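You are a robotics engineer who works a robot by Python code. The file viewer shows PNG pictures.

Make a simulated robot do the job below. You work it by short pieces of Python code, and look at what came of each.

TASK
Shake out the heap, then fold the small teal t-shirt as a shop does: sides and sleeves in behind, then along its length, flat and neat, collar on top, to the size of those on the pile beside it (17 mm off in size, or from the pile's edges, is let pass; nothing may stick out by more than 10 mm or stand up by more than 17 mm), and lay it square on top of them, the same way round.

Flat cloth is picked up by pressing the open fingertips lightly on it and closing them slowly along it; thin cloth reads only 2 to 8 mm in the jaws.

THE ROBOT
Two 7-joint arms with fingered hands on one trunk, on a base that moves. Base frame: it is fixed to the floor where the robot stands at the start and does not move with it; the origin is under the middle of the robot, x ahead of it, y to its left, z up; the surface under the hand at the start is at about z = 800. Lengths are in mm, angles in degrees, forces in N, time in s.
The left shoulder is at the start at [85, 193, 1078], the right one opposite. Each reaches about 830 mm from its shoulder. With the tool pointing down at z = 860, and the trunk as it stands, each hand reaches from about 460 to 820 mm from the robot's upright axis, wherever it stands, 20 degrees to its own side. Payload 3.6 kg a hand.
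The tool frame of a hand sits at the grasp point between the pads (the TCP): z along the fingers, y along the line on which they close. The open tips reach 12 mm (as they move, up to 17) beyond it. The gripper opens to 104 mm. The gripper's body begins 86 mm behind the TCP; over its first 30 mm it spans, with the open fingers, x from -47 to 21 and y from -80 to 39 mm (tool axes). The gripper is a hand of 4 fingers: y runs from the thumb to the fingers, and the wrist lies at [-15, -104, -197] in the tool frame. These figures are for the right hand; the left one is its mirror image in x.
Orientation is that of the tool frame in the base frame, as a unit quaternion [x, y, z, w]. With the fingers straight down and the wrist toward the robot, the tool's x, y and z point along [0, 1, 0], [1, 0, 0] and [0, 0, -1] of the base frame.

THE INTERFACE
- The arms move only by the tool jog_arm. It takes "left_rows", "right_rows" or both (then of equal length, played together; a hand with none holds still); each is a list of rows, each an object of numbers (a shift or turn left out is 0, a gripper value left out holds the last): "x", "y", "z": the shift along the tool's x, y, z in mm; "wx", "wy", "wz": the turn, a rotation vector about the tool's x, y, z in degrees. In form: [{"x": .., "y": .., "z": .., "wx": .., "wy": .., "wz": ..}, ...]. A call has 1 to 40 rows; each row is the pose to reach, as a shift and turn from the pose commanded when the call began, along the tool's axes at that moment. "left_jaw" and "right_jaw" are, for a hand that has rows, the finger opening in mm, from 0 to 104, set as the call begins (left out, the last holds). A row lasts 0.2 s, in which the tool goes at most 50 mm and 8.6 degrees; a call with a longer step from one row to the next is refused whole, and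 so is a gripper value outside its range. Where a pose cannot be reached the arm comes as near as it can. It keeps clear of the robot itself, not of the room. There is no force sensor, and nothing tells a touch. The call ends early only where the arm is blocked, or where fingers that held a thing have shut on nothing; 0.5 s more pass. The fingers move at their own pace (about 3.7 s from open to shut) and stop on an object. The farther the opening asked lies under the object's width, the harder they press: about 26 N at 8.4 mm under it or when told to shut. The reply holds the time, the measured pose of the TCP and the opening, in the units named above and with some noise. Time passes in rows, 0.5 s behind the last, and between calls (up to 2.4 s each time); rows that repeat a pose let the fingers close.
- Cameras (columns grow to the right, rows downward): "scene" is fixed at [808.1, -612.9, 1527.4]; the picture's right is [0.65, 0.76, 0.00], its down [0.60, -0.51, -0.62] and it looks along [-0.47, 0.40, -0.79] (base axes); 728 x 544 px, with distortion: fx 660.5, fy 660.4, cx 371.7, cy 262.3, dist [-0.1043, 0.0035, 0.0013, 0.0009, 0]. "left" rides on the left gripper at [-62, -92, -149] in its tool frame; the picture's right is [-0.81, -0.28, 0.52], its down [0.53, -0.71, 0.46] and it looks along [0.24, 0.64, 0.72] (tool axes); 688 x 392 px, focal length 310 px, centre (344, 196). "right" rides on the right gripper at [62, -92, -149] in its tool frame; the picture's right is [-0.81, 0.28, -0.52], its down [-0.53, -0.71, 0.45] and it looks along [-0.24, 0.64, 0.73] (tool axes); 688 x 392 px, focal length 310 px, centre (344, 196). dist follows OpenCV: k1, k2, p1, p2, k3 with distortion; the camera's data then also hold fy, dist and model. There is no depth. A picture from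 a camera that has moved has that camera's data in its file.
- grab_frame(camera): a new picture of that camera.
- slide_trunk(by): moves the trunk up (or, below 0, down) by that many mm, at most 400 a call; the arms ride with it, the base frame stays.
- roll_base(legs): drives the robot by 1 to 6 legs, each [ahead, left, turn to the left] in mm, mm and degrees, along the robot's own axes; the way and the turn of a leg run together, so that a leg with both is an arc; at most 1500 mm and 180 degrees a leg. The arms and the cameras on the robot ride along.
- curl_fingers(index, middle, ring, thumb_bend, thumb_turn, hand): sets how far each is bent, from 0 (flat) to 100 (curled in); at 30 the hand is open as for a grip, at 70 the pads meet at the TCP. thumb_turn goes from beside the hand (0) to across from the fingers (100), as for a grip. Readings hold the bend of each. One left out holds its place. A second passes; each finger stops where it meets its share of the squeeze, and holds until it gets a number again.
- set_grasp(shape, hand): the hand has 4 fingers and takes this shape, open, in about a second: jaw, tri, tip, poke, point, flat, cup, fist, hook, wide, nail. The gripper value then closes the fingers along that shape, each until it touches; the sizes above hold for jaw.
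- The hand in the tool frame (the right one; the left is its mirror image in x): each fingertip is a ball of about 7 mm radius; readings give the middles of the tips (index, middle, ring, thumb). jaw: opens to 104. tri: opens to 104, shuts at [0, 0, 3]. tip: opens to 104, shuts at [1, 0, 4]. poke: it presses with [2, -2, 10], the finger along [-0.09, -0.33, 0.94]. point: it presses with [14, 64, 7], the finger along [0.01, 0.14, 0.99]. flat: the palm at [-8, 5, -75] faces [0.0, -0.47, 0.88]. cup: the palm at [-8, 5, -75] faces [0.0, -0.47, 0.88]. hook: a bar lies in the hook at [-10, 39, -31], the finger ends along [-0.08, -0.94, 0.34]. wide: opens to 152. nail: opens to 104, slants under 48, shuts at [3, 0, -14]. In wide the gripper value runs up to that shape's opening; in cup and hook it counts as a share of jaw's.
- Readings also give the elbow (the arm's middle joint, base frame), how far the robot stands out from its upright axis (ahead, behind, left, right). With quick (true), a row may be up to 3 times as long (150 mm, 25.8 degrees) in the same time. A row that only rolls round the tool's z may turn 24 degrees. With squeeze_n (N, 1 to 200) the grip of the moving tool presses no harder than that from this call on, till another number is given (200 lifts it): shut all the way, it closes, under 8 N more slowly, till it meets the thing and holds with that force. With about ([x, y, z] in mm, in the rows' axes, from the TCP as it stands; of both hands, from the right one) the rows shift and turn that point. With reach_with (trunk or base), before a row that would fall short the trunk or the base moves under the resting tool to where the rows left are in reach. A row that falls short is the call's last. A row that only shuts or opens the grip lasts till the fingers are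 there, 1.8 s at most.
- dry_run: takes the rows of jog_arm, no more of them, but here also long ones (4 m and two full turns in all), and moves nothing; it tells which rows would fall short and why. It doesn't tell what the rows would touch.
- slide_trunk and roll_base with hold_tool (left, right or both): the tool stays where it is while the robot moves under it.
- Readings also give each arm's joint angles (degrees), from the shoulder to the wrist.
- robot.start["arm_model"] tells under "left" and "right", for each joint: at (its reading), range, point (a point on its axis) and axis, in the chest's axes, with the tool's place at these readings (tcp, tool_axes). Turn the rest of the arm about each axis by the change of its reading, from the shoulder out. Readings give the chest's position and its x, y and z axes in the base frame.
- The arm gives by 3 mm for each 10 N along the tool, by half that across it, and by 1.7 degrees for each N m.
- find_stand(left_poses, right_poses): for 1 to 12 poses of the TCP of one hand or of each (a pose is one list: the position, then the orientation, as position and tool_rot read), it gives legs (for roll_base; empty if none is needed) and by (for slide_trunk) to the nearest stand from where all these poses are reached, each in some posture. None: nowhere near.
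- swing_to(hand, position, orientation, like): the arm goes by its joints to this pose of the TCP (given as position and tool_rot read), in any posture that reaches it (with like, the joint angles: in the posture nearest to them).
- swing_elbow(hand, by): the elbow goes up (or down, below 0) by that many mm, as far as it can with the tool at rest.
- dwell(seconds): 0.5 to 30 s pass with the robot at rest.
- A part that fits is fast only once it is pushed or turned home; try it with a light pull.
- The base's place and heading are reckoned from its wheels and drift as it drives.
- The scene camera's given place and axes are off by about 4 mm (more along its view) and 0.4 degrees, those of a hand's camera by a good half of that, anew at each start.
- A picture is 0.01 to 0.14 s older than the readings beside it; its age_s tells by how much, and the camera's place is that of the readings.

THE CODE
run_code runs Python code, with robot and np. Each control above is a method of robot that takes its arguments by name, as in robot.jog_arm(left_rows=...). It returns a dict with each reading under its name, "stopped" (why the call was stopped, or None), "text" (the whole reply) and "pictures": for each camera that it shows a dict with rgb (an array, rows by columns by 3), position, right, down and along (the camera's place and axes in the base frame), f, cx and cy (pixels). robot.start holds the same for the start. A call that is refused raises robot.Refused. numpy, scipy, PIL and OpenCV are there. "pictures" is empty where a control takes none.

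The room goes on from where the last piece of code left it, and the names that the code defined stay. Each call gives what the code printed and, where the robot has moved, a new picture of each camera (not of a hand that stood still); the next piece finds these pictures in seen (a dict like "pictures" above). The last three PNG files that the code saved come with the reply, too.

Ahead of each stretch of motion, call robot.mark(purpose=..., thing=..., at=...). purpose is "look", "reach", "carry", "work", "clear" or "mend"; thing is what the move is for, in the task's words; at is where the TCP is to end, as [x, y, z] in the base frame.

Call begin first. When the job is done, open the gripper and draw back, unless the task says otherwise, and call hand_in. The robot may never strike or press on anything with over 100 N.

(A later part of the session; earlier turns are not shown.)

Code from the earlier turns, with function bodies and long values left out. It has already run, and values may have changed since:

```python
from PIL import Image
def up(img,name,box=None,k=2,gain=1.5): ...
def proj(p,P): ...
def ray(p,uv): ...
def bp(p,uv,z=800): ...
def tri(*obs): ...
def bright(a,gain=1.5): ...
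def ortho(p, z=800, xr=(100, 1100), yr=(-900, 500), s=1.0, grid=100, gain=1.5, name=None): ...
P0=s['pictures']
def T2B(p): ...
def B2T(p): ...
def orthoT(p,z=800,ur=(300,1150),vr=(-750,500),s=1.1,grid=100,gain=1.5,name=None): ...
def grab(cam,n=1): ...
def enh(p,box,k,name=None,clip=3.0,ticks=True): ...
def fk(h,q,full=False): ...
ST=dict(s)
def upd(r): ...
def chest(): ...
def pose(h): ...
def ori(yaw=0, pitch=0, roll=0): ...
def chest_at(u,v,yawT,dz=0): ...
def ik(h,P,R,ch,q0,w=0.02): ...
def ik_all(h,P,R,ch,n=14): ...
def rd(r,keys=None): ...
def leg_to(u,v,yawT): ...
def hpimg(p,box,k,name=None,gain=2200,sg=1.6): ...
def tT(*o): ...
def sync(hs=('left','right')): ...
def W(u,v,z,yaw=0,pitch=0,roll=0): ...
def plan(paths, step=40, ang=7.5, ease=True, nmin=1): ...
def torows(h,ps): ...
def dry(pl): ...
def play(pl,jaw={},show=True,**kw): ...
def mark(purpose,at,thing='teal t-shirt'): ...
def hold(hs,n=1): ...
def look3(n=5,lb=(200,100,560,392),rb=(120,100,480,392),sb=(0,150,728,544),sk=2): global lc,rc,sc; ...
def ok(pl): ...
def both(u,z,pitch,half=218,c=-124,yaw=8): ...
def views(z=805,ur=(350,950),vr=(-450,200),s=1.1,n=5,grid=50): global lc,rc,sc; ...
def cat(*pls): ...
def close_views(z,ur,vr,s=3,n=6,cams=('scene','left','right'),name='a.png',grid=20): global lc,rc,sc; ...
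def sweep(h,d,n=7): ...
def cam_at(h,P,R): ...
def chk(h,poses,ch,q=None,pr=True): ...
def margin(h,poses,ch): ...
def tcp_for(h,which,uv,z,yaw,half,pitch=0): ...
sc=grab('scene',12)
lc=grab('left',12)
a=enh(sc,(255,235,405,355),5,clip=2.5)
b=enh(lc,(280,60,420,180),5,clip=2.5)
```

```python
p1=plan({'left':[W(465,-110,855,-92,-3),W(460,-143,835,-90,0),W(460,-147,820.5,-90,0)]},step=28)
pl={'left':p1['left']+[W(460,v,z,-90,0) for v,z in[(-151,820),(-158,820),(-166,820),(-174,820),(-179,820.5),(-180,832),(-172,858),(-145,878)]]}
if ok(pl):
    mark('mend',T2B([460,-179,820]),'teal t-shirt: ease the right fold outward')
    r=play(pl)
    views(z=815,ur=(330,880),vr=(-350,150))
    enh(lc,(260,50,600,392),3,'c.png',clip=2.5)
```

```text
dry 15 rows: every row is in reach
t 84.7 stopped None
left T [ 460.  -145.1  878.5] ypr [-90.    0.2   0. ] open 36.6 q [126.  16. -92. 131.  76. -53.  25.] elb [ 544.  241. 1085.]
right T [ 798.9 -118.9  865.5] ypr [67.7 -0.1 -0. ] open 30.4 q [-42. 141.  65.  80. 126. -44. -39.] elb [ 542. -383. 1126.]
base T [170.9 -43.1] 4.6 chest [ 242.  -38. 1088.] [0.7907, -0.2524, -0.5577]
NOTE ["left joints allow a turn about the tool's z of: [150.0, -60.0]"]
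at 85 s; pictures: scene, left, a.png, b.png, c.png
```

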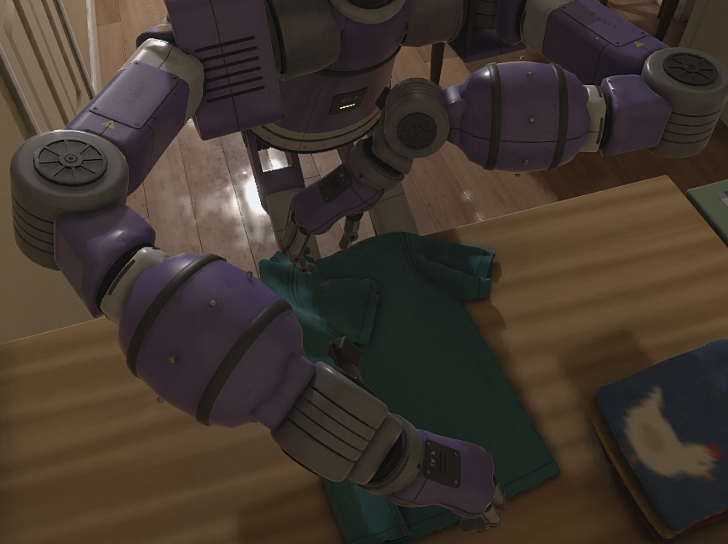

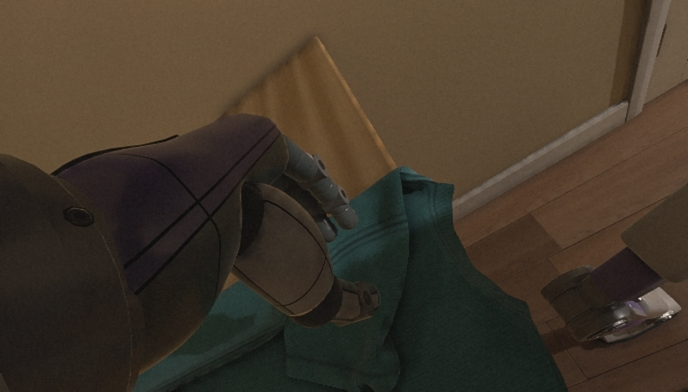

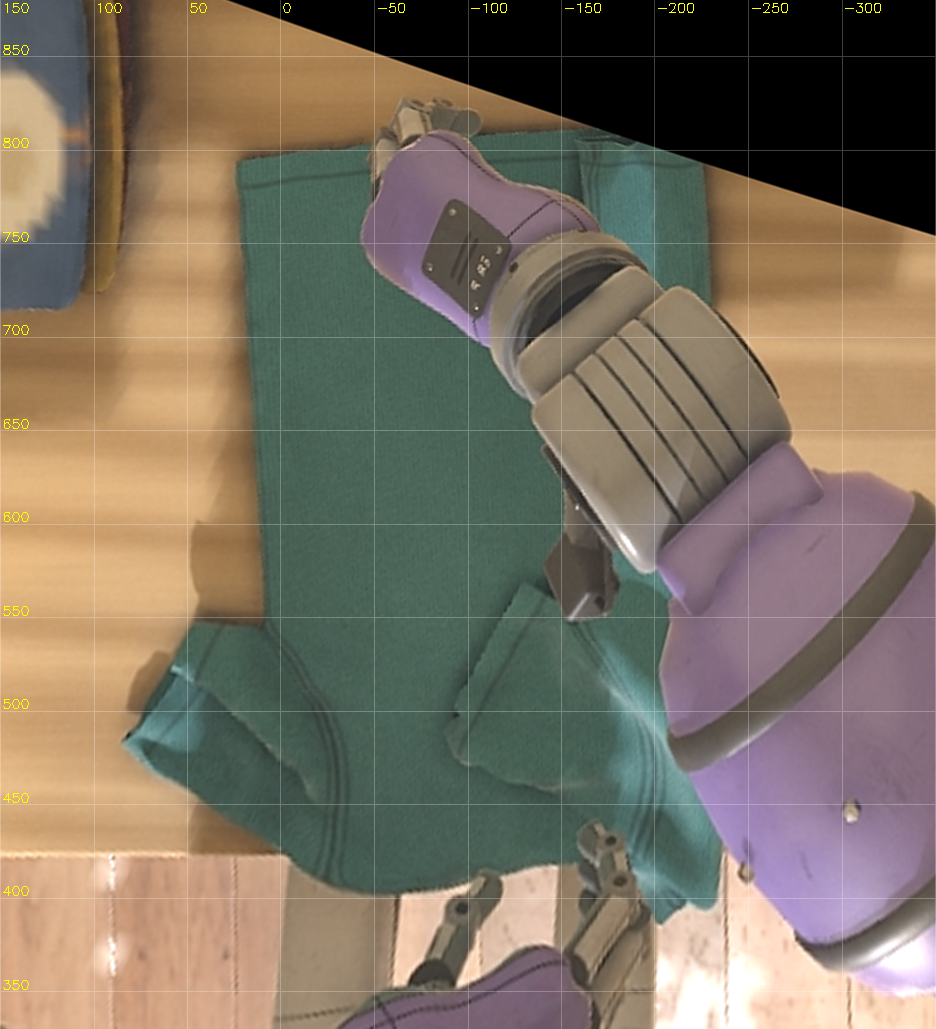

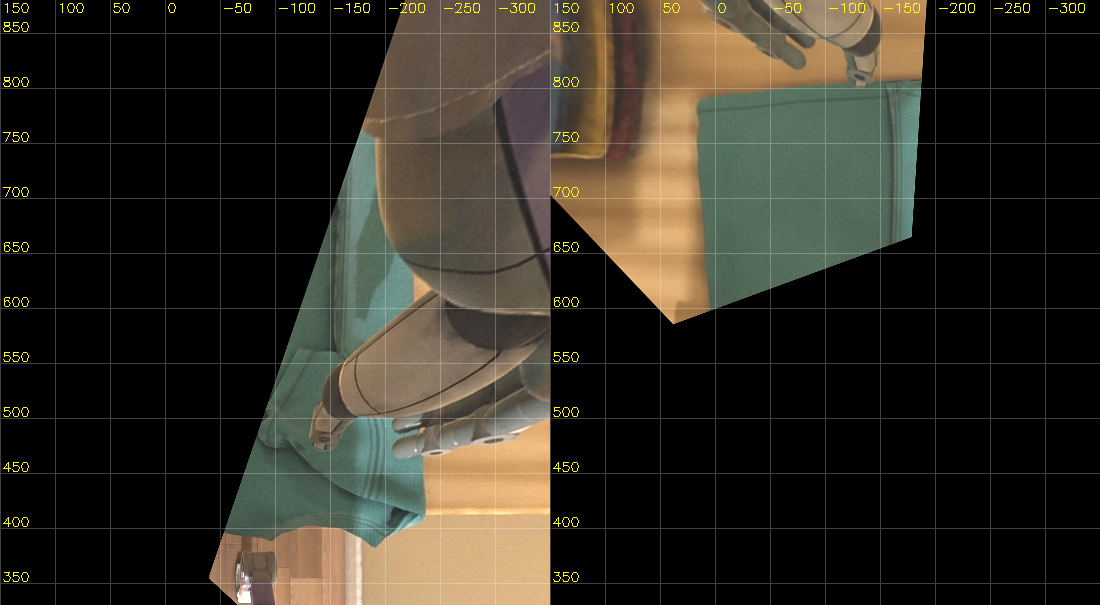

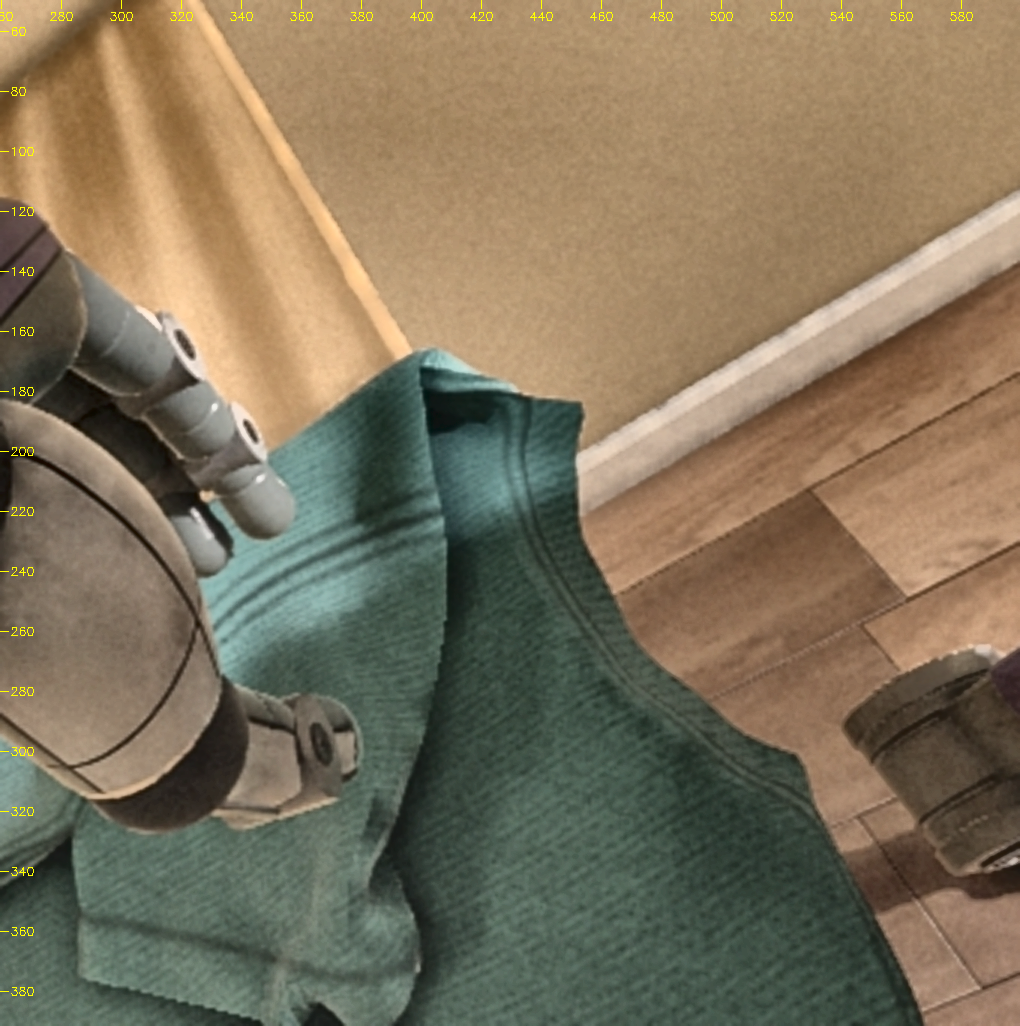

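```python
mark('reach',T2B([780,12,860]),'left side of the teal t-shirt')
r=robot.roll_base(legs=[leg_to(171,-35,19)],hold_tool='right'); rd(r); sync()
pl=plan({'left':[W(484,10,888,-92,0),W(484,74,868,-102,0)],'right':[W(788,-45,872,78,0),W(780,6,862,88,0)]},step=35)
if ok(pl):
    r=play(pl,jaw={'left':46,'right':52})
    close_views(805,(700,860),(-60,100),4,cams=('scene','right'))
    close_views(812,(400,580),(-30,150),3.6,cams=('scene','left'),name='b.png')
```

```text
t 87.3 stopped None
left T [475.8 -63.6 878.1] ypr [-75.7   0.1  -0.1] open 36.6 q [126.  16. -92. 131.  76. -53.  25.] elb [ 464.  331. 1085.]
right T [ 797.4 -121.1  866.1] ypr [67.4  0.  -0.1] open 30.4 q [-34. 116.  57.  93. 119. -44. -34.] elb [ 547. -396. 1122.]
base T [170.1 -32.5] 19.1 chest [ 238.  -13. 1088.] [0.8287, -0.0508, -0.5573]
dry 6 rows: every row is in reach
t 89.0 stopped None
left T [484.5  74.1 868.1] ypr [-101.8    0.2   -0.2] open 44.8 q [120.  40. -87. 125. 111. -62. -41.] elb [ 379.  426. 1057.]
right T [779.8   5.9 862.1] ypr [88.  -0.1 -0. ] open 51.0 q [-42. 134.  65.  84. 129. -48. -47.] elb [ 603. -309. 1122.]
base T [170.2 -32.4] 19.1 chest [ 239.  -13. 1087.] [0.8281, -0.0507, -0.5583]
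NOTE ["left joints allow a turn about the tool's z of: [170.0, -40.0]", "right joints allow a turn about the tool's z of: [30.0, -40.0]"]
at 89 s; pictures: scene, right, left, a.png, b.png
```

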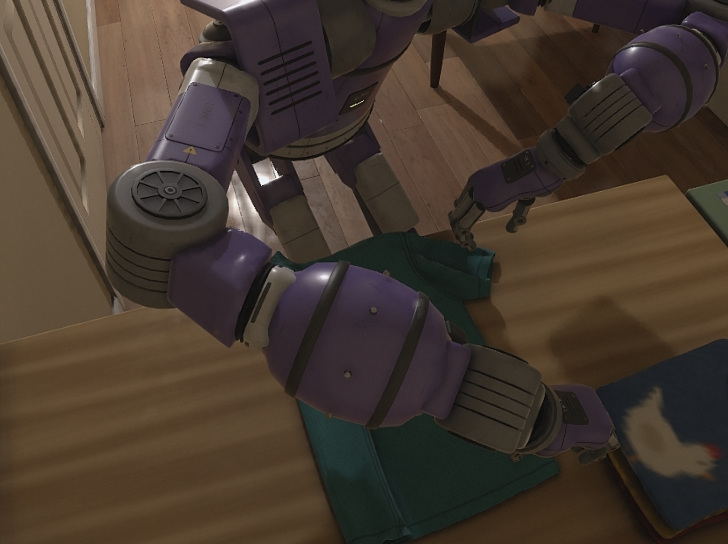

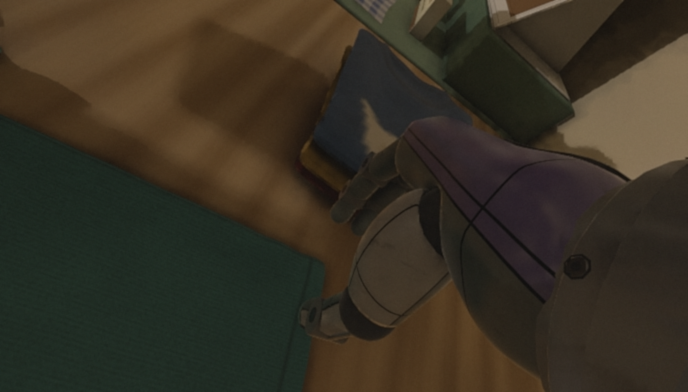

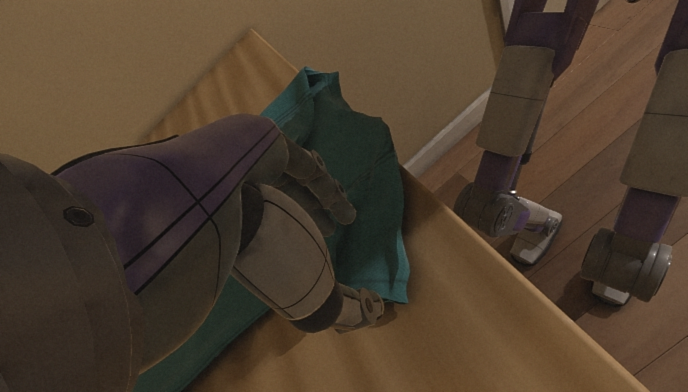

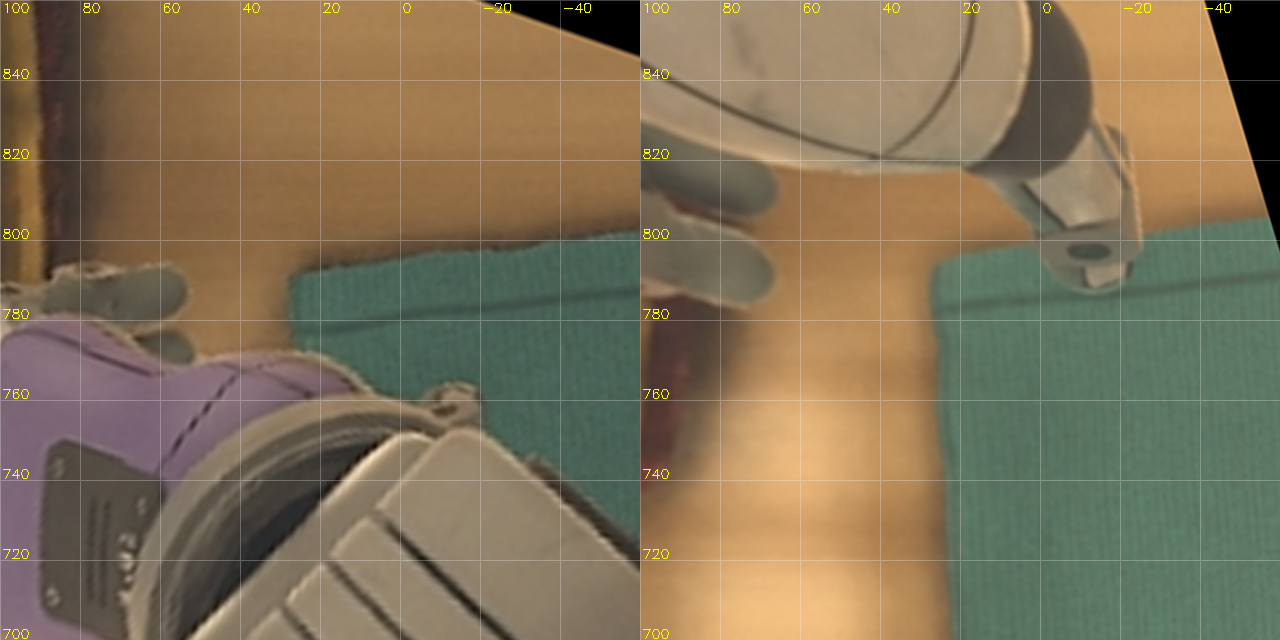

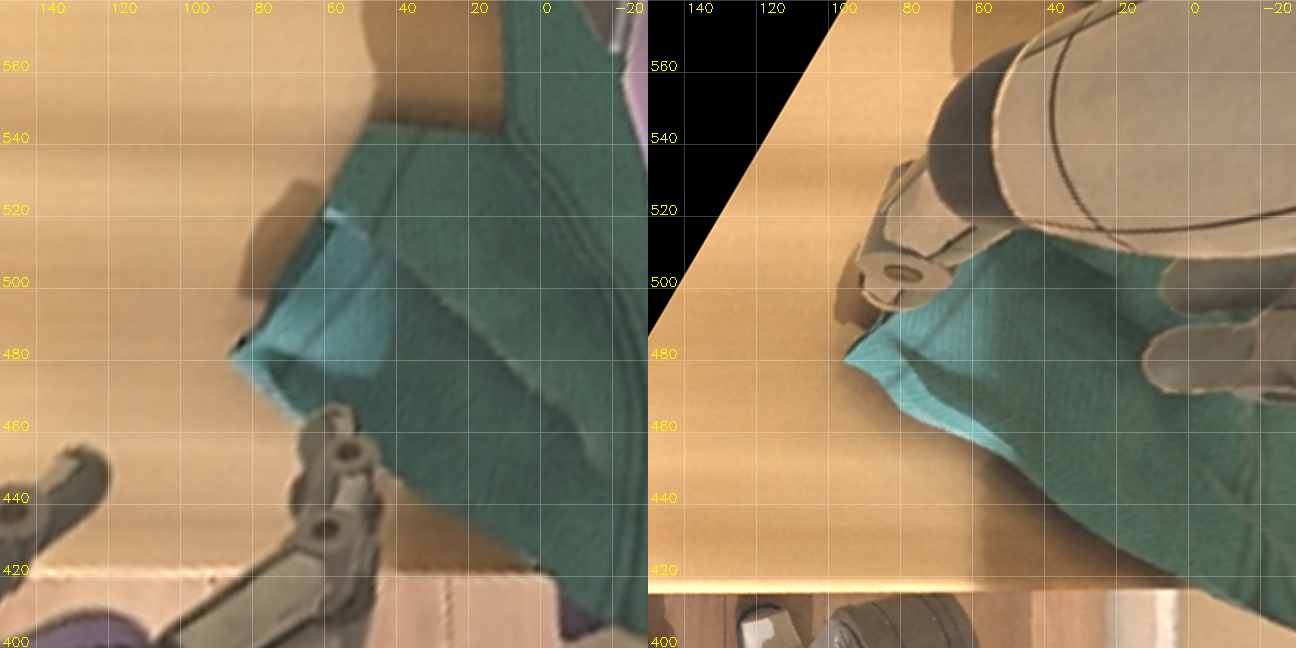

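```python
gr=tcp_for('right','thumb',(785,-19),810,92,33,1.5); gl=tcp_for('left','index',(467,48),810.5,-110,30,-1)
a=B2T(gr[0]); b=B2T(gl[0]); print(a,b)
pl=plan({'left':[W(b[0],b[1],835,-109,-1),gl],'right':[W(a[0],a[1],835,91,1.5),gr]},step=18)
if ok(pl):
    r=play(pl)
    lc=grab('left',4); rc=grab('right',4); A=np.hstack([enh(lc,(280,170,460,350),3,clip=2),enh(rc,(230,170,410,350),3,clip=2)])
    r=play({'left':sweep('left',20,9),'right':sweep('right',-22,9)},jaw={'left':0,'right':0}); print(ST['left_fingertips'],ST['right_fingertips'])
    lc=grab('left',4); rc=grab('right',4); B=np.hstack([enh(lc,(280,170,460,350),3,clip=2),enh(rc,(230,170,410,350),3,clip=2)])
    Image.fromarray(np.vstack([A,B])).save('a.png')
```

```text
[783.85145195  13.8901129  810.        ] [482.87332099  74.06876458 810.5       ]
dry 5 rows: every row is in reach
t 90.4 stopped None
left T [483.2  73.1 813. ] ypr [-109.8   -0.6    0. ] open 44.6 q [114.  37. -92. 121. 107. -62. -52.] elb [ 388.  415. 1029.]
right T [784.4  14.4 812.5] ypr [91.8  1.6  0.1] open 51.4 q [-51. 136.  68.  79. 131. -46. -58.] elb [ 612. -295. 1089.]
base T [170.2 -32.4] 19.1 chest [ 238.  -13. 1088.] [0.8286, -0.0508, -0.5575]
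NOTE ["left joints allow a turn about the tool's z of: [160.0, -60.0]", "right joints allow a turn about the tool's z of: [30.0, -30.0]"]
t 92.6 stopped None
left T [475.8  54.7 813.6] ypr [-1.098e+02 -8.000e-01  1.000e-01] open 0.0 q [114.  34. -92. 123. 104. -61. -47.] elb [ 399.  405. 1028.]
right T [784.8  -7.5 812.9] ypr [91.8  1.6 -0.1] open 0.0 q [-50. 133.  68.  80. 132. -47. -59.] elb [ 605. -311. 1088.]
base T [170.2 -32.4] 19.1 chest [ 238.  -13. 1088.] [0.8286, -0.0507, -0.5576]
NOTE ["left joints allow a turn about the tool's z of: [170.0, -50.0]", "right joints allow a turn about the tool's z of: [30.0, -30.0]"]
  off left [-0.3 -0.6  3.1]
[[-5.6, 5.0, 4.7], [10.6, 3.8, 3.0], [28.6, -0.6, 0.0], [0.7, -10.0, 5.2]] [[6.8, 3.2, 5.7], [-11.0, 3.9, 5.0], [-26.5, 0.4, 0.7], [-0.5, -11.6, 4.2]]
at 93 s; pictures: scene, right, left, a.png
```

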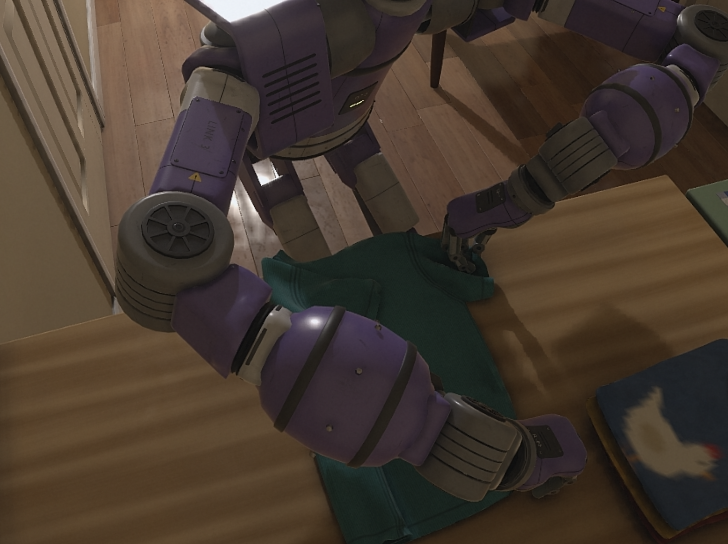

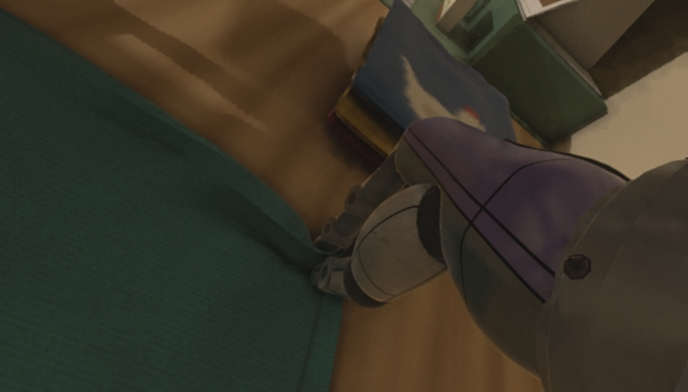

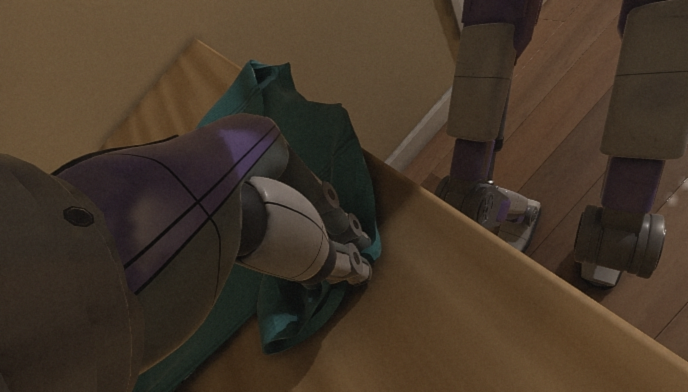

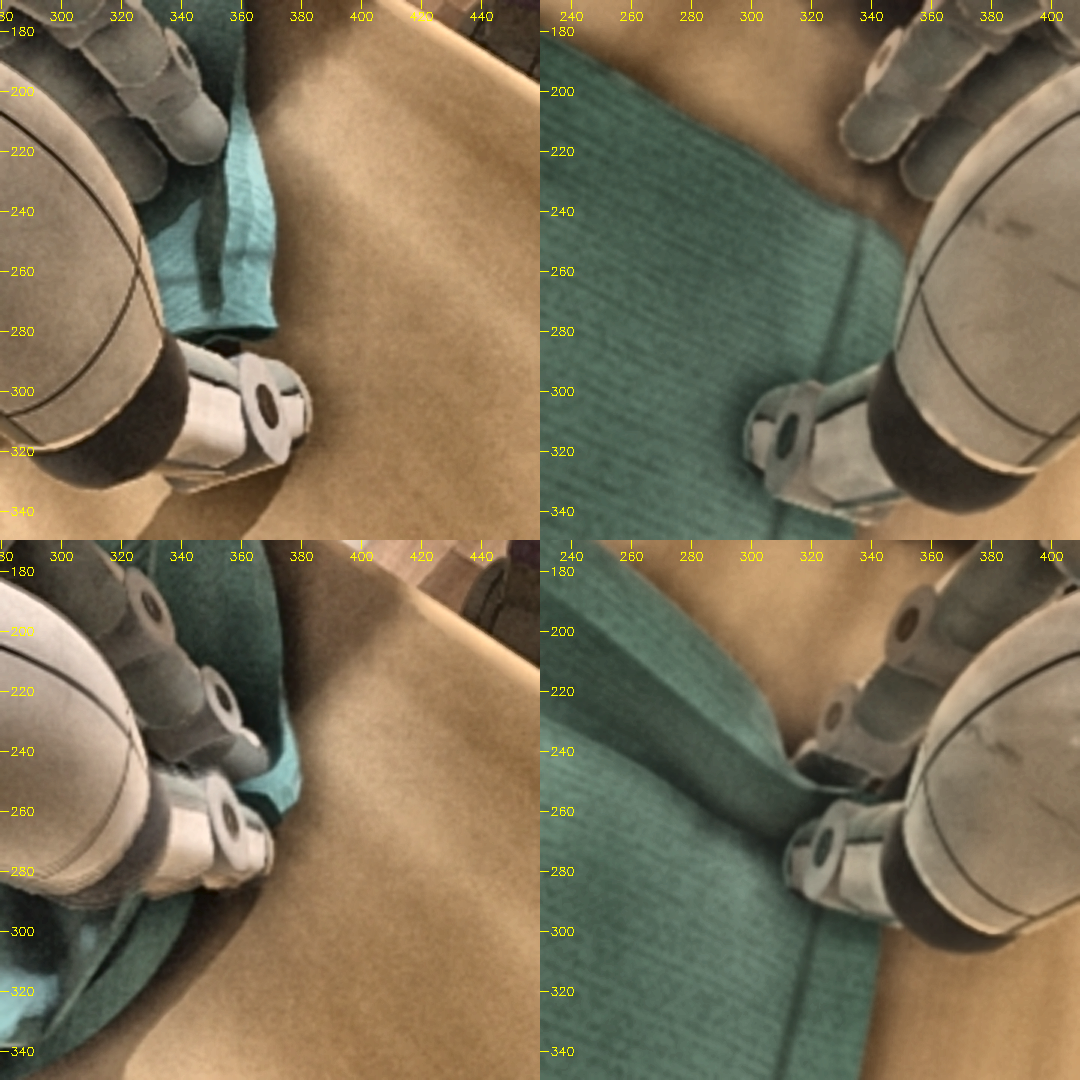

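```python
pl=plan({'left':[W(476,46,845,-107,0),W(477,8,880,-100,0),W(478,-50,893,-92,2),W(480,-100,872,-86,4),W(481,-133,842,-82,5)],
         'right':[W(784,-9,824,92,1),W(784,-24,840,92,1),W(785,-47,847,92,0),W(785,-66,840,91,0),W(786,-77,828,90,0)]},step=26)
if ok(pl):
    mark('work',pl['left'][-1][0],'teal t-shirt: fold the left side in')
    r=play(pl); print(ST['left_fingertips'],ST['right_fingertips'])
    views(z=812,ur=(330,880),vr=(-350,150))
```

```text
dry 11 rows: every row is in reach
t 95.9 stopped None
left T [ 481.7 -133.4  842. ] ypr [-81.9   4.9   0.2] open 0.0 q [119.   6. -96. 121.  69. -47.  21.] elb [ 487.  277. 1048.]
right T [786.7 -77.4 827.7] ypr [90.1  0.2  0.2] open 0.0 q [-47. 124.  66.  83. 131. -52. -62.] elb [ 581. -355. 1096.]
base T [170.2 -32.4] 19.1 chest [ 239.  -13. 1087.] [0.8278, -0.0506, -0.5587]
NOTE ["left joints allow a turn about the tool's z of: [110.0, -30.0]", "right joints allow a turn about the tool's z of: [30.0, -60.0]"]
[[-7.1, 5.8, 5.3], [9.6, 3.5, 4.9], [28.6, -0.6, 0.0], [0.2, -7.8, 5.0]] [[5.7, 4.4, 4.3], [-11.2, 0.9, 3.6], [-27.6, 0.1, 0.4], [1.1, -9.5, 3.2]]
at 96 s; pictures: scene, right, left, a.png, b.png
```

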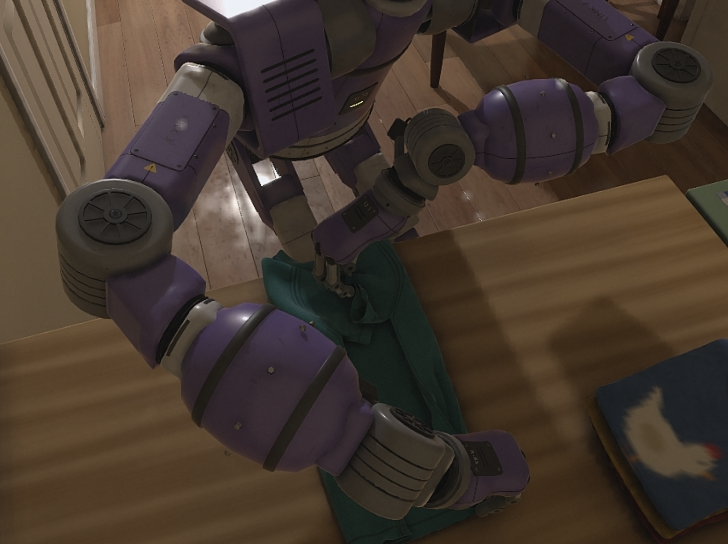

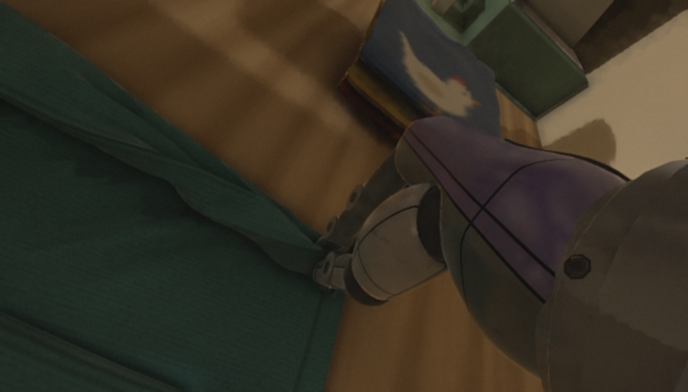

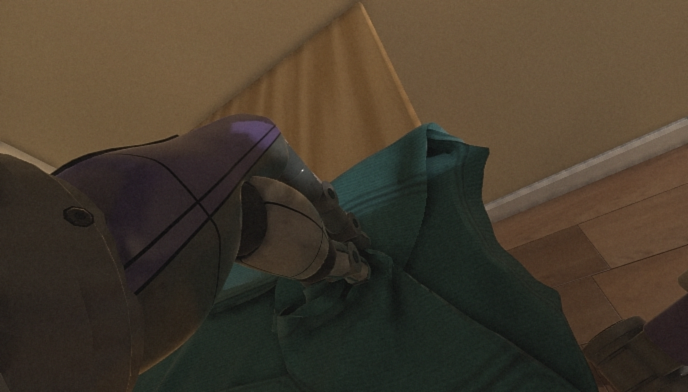

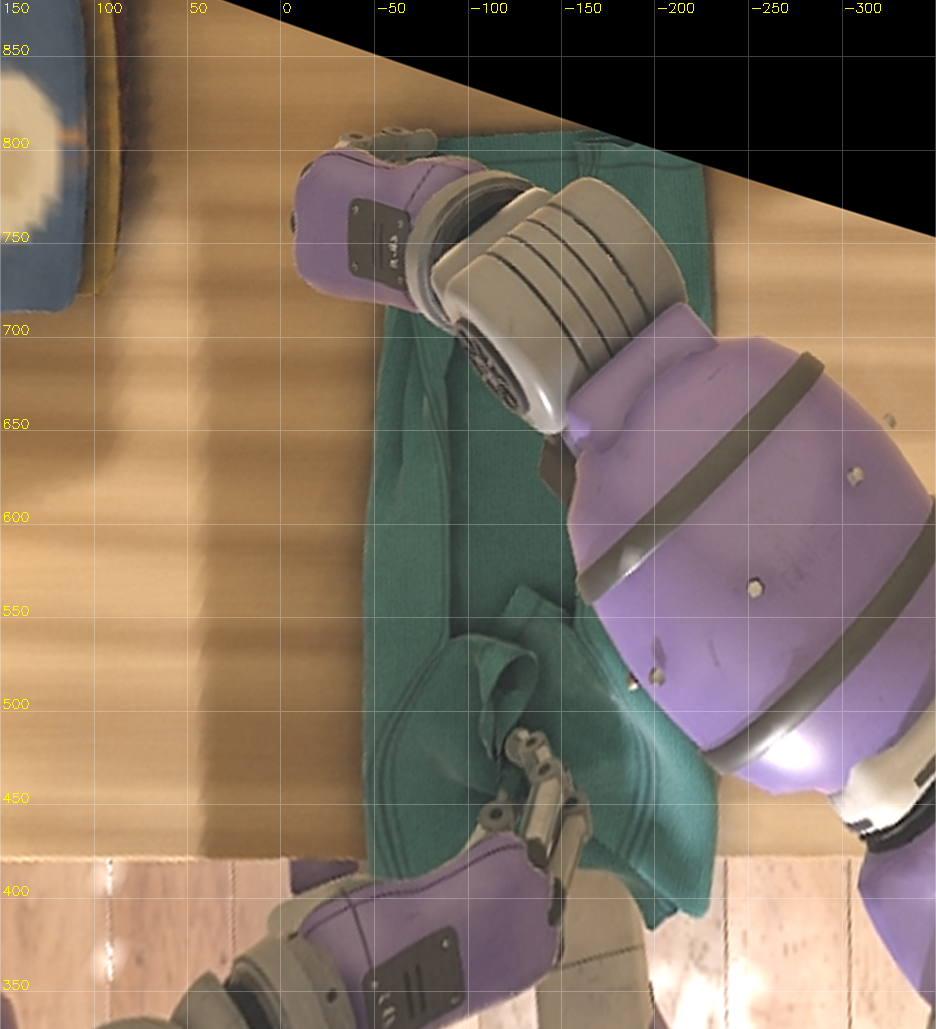

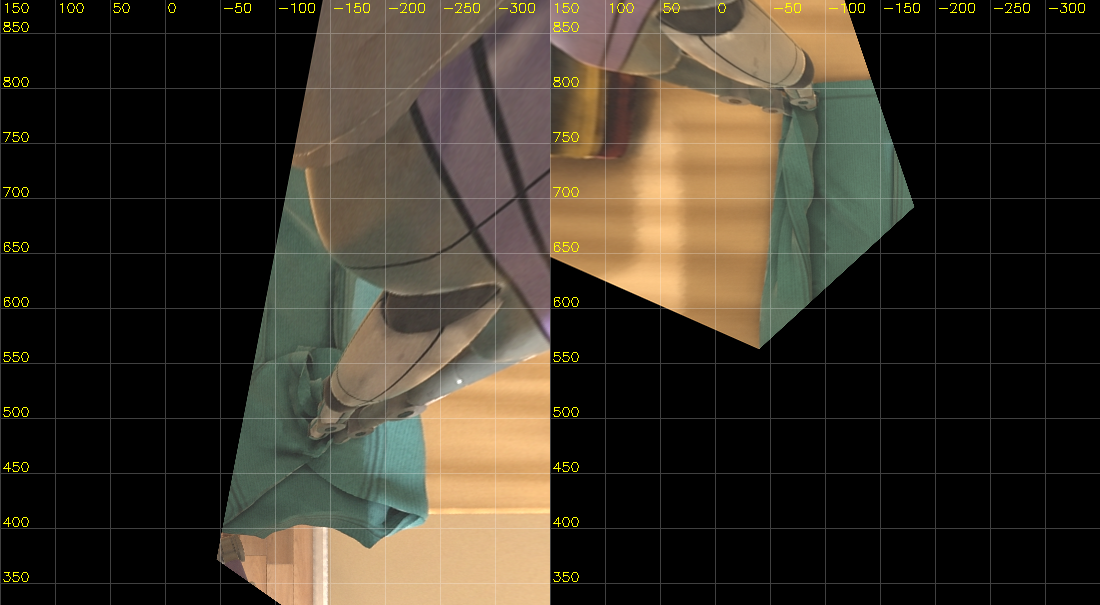

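```python
rc=grab('right',12); enh(rc,(0,0,380,392),3,'a.png',clip=3); orthoT(rc,z=810,ur=(620,840),vr=(-180,-10),s=4.5,grid=20,gain=2.5,name='b.png')
```

```text
at 96 s; pictures: a.png, b.png
```

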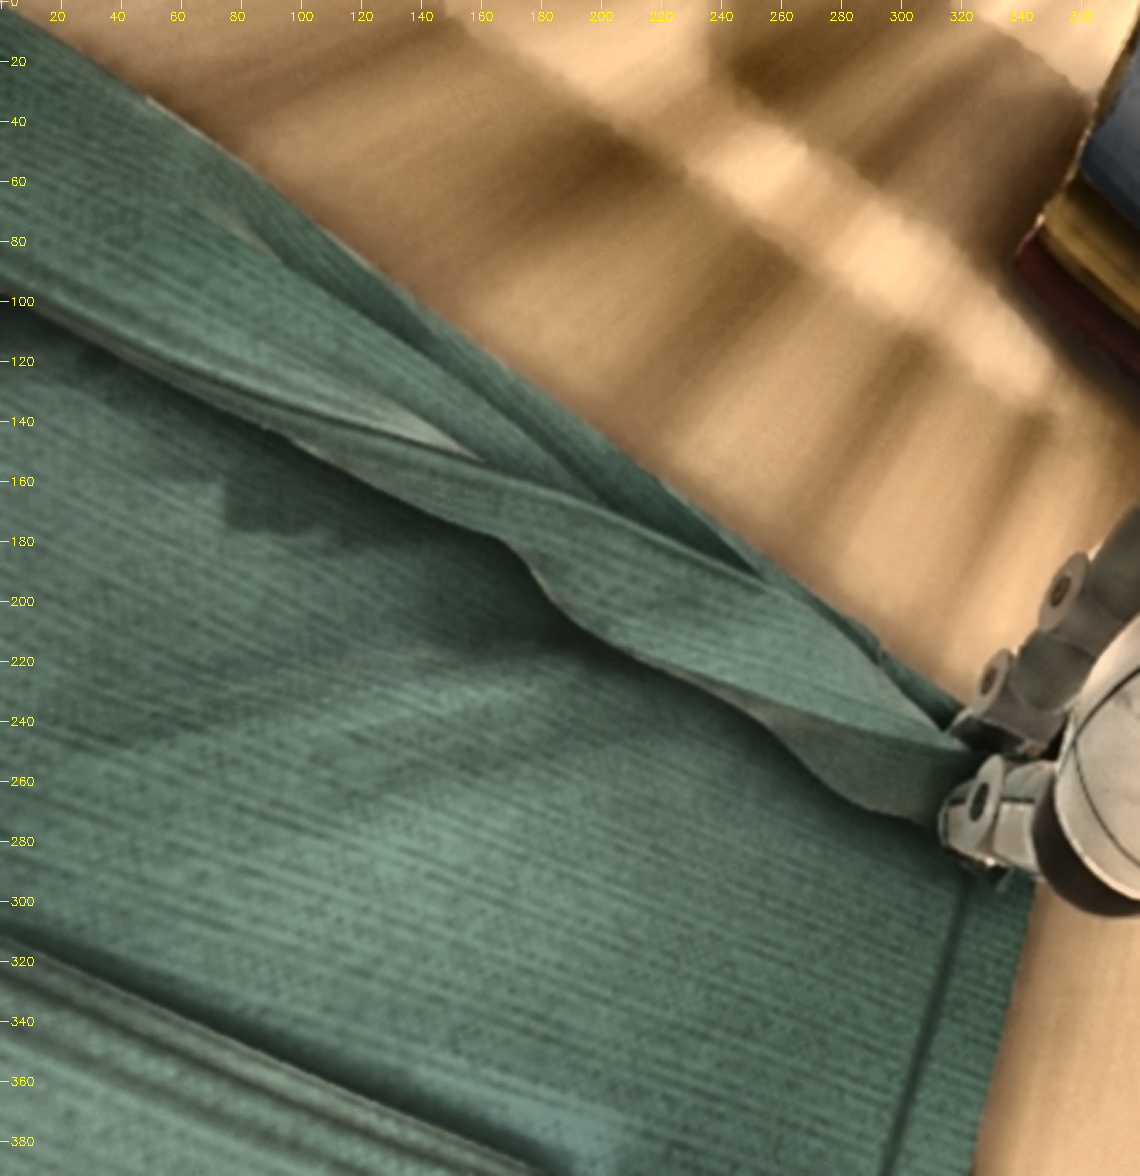

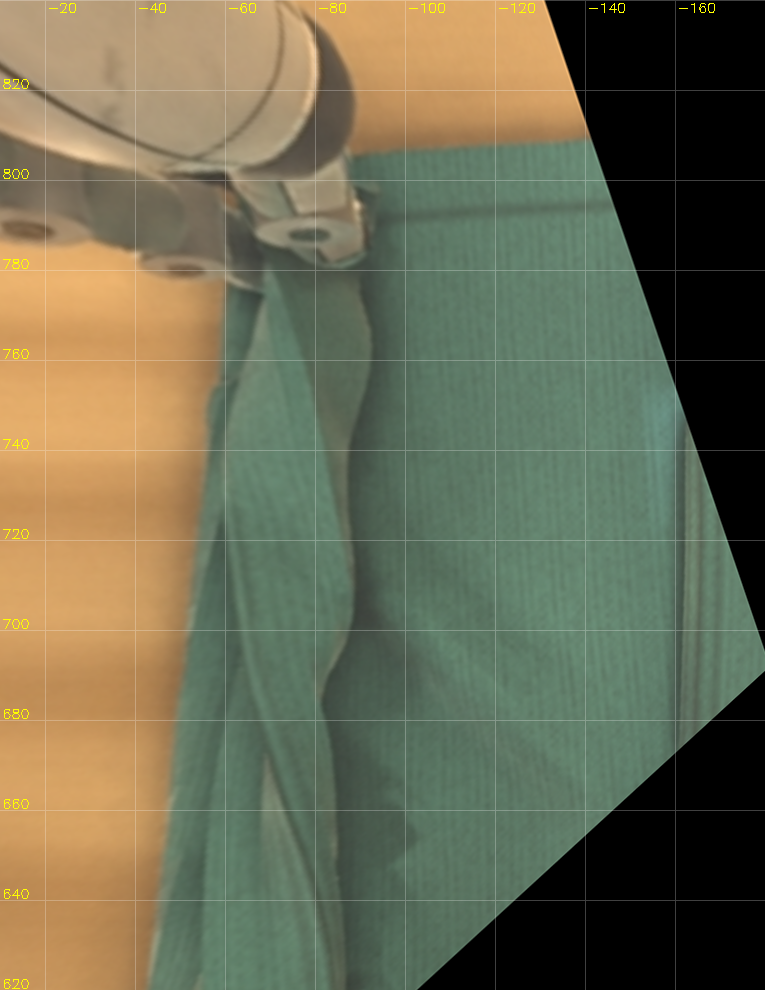

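```python
RR=[(2,828),(5,828),(8,828),(12,828),(20,828),(31,827),(43,827),(55,827),(66,829),(76,836),(82,852),(84,874)]
LL=[(0,2,841),(0,5,840),(0,8,839),(0,12,838),(1,20,837),(2,32,836),(4,46,836),(6,60,836),(8,72,837),(9,82,843),(8,86,862),(4,80,886)]
pl={'right':[W(786,-77-d,z,90,0) for d,z in RR],'left':[W(481+du,-133-d,z,-82,5) for du,d,z in LL]}
if ok(pl):
    mark('clear',pl['left'][-1][0],'left side of the teal t-shirt')
    r=play(pl,jaw={'left':34,'right':30})
    views(z=812,ur=(330,880),vr=(-350,150))
```

```text
dry 12 rows: left hand would fall short: row 11, 12 (row 11: the arm would meet the other arm; short by 18.0 mm and 0.0 degrees; the last pose is in reach with the trunk moved by 50.0 mm; with reach_with the robot looks for a place from which the rows are in reach)
left fingertips at the last pose, as now bent (base frame): [[359.0, -386.0, 881.0], [376.0, -389.0, 881.0], [395.0, -388.0, 886.0], [369.0, -375.0, 880.0]]
right fingertips at the last pose, as now bent (base frame): [[662.0, -443.0, 869.0], [676.0, -452.0, 870.0], [691.0, -459.0, 874.0], [661.0, -456.0, 871.0]]
at 96 s; pictures: scene
```

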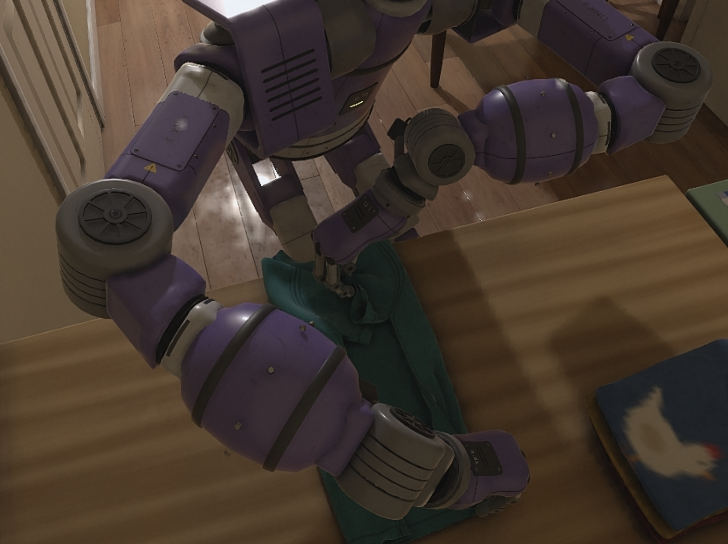

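```python
LL=[(0,2,841),(0,5,840),(0,8,839),(0,12,838),(1,20,837),(3,32,836),(6,46,836),(9,60,836),(12,72,838),(16,74,850),(24,58,866),(34,30,882)]
pl={'right':[W(786,-77-d,z,90,0) for d,z in RR],'left':[W(481+du,-133-d,z,-82,5) for du,d,z in LL]}
if ok(pl):
    mark('clear',pl['left'][-1][0],'left side of the teal t-shirt')
    r=play(pl,jaw={'left':34,'right':30})
    views(z=812,ur=(330,880),vr=(-350,150))
```

```text
dry 12 rows: every row is in reach
t 98.9 stopped None
left T [ 515.2 -162.6  882. ] ypr [-81.9   5.1   0.2] open 33.9 q [118.  -0. -87. 112.  77. -54.  13.] elb [ 495.  247. 1045.]
right T [ 786.9 -161.5  874.3] ypr [90.   0.2  0.2] open 30.2 q [-41. 114.  68.  82. 132. -64. -67.] elb [ 547. -400. 1106.]
base T [170.2 -32.4] 19.1 chest [ 238.  -13. 1089.] [0.8288, -0.0507, -0.5572]
NOTE ["left joints allow a turn about the tool's z of: [80.0, -20.0]", "right joints allow a turn about the tool's z of: [210.0, -110.0]"]
at 99 s; pictures: scene, right, left, a.png, b.png
```

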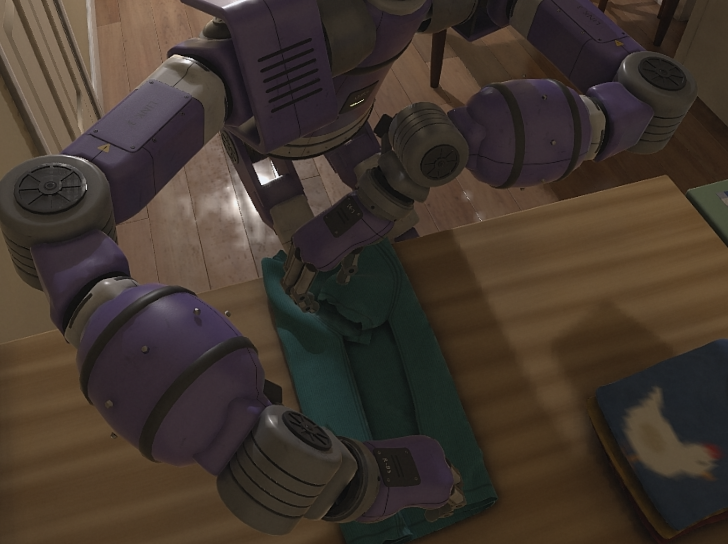

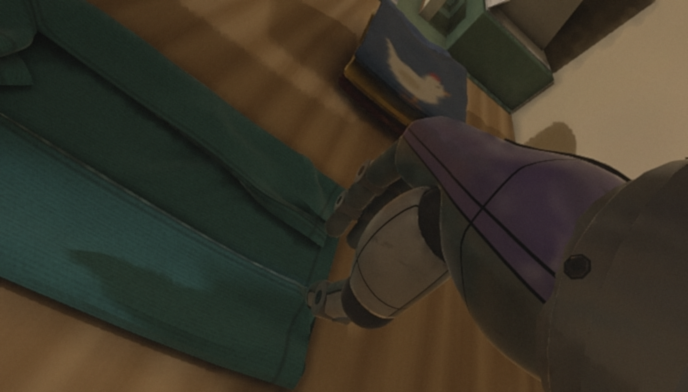

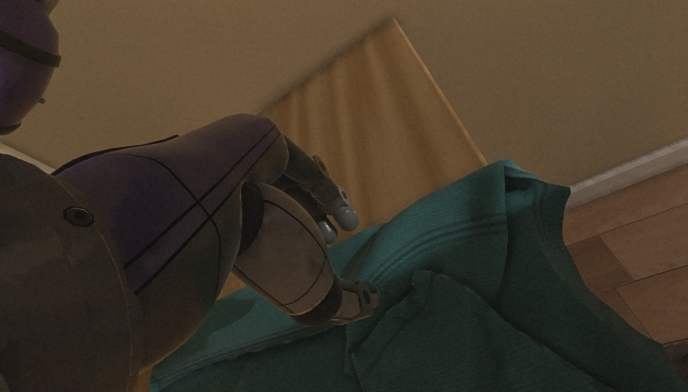

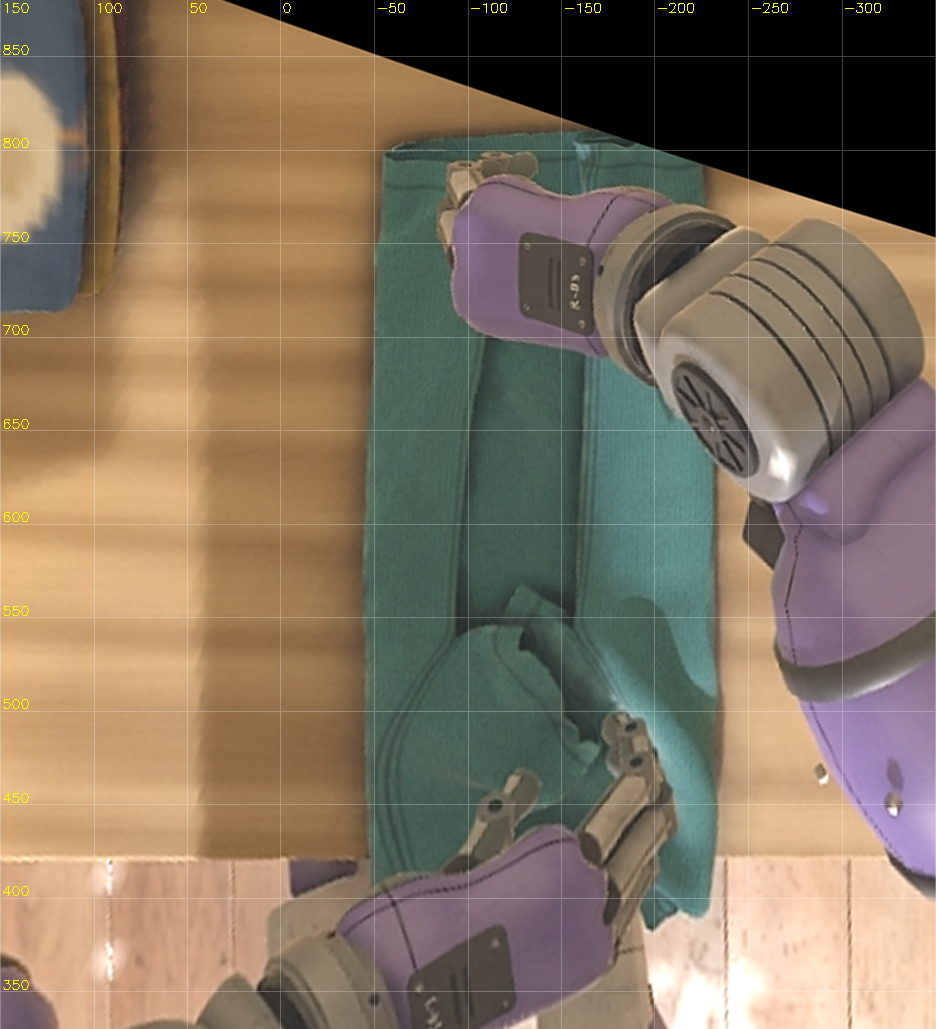

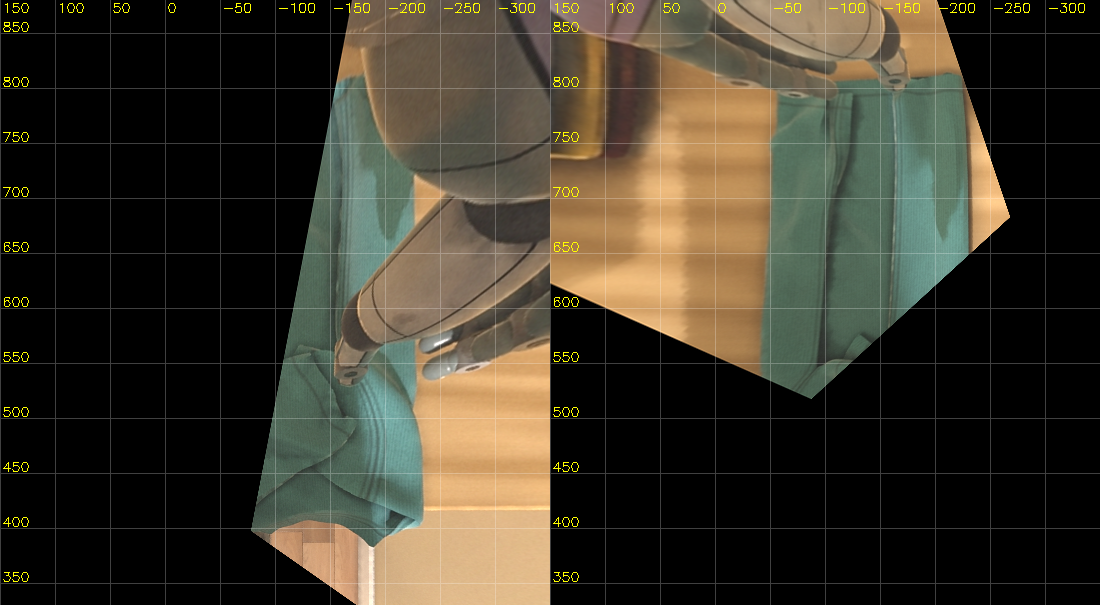

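```python
rc=grab('right',12); sc=grab('scene',12)
pts={'comb':[(P0['scene'],(712,451)),(P0['left'],(385,107))],'tail':[(P0['scene'],(656,388)),(P0['left'],(396,138))],'beak':[(P0['scene'],(714,480)),(P0['left'],(396,92))]}
for k,v in pts.items(): print(k,tT(*v))
ims=[orthoT(p,z=859,ur=(690,950),vr=(40,340),s=1.7,grid=20,gain=2.2) for p in (P0['left'],sc,rc)]
Image.fromarray(np.hstack(ims)).save('a.png')
enh(P0['left'],(320,55,470,200),7,'b.png',clip=2)
```

```text
comb (array([842. , 178.7, 859.3]), array([3.6, 3.6]))
tail (array([756.2, 158.2, 863.8]), array([3.5, 3.5]))
beak (array([870.5, 158.6, 859.8]), array([1.2, 1.2]))
at 99 s; pictures: a.png, b.png
```

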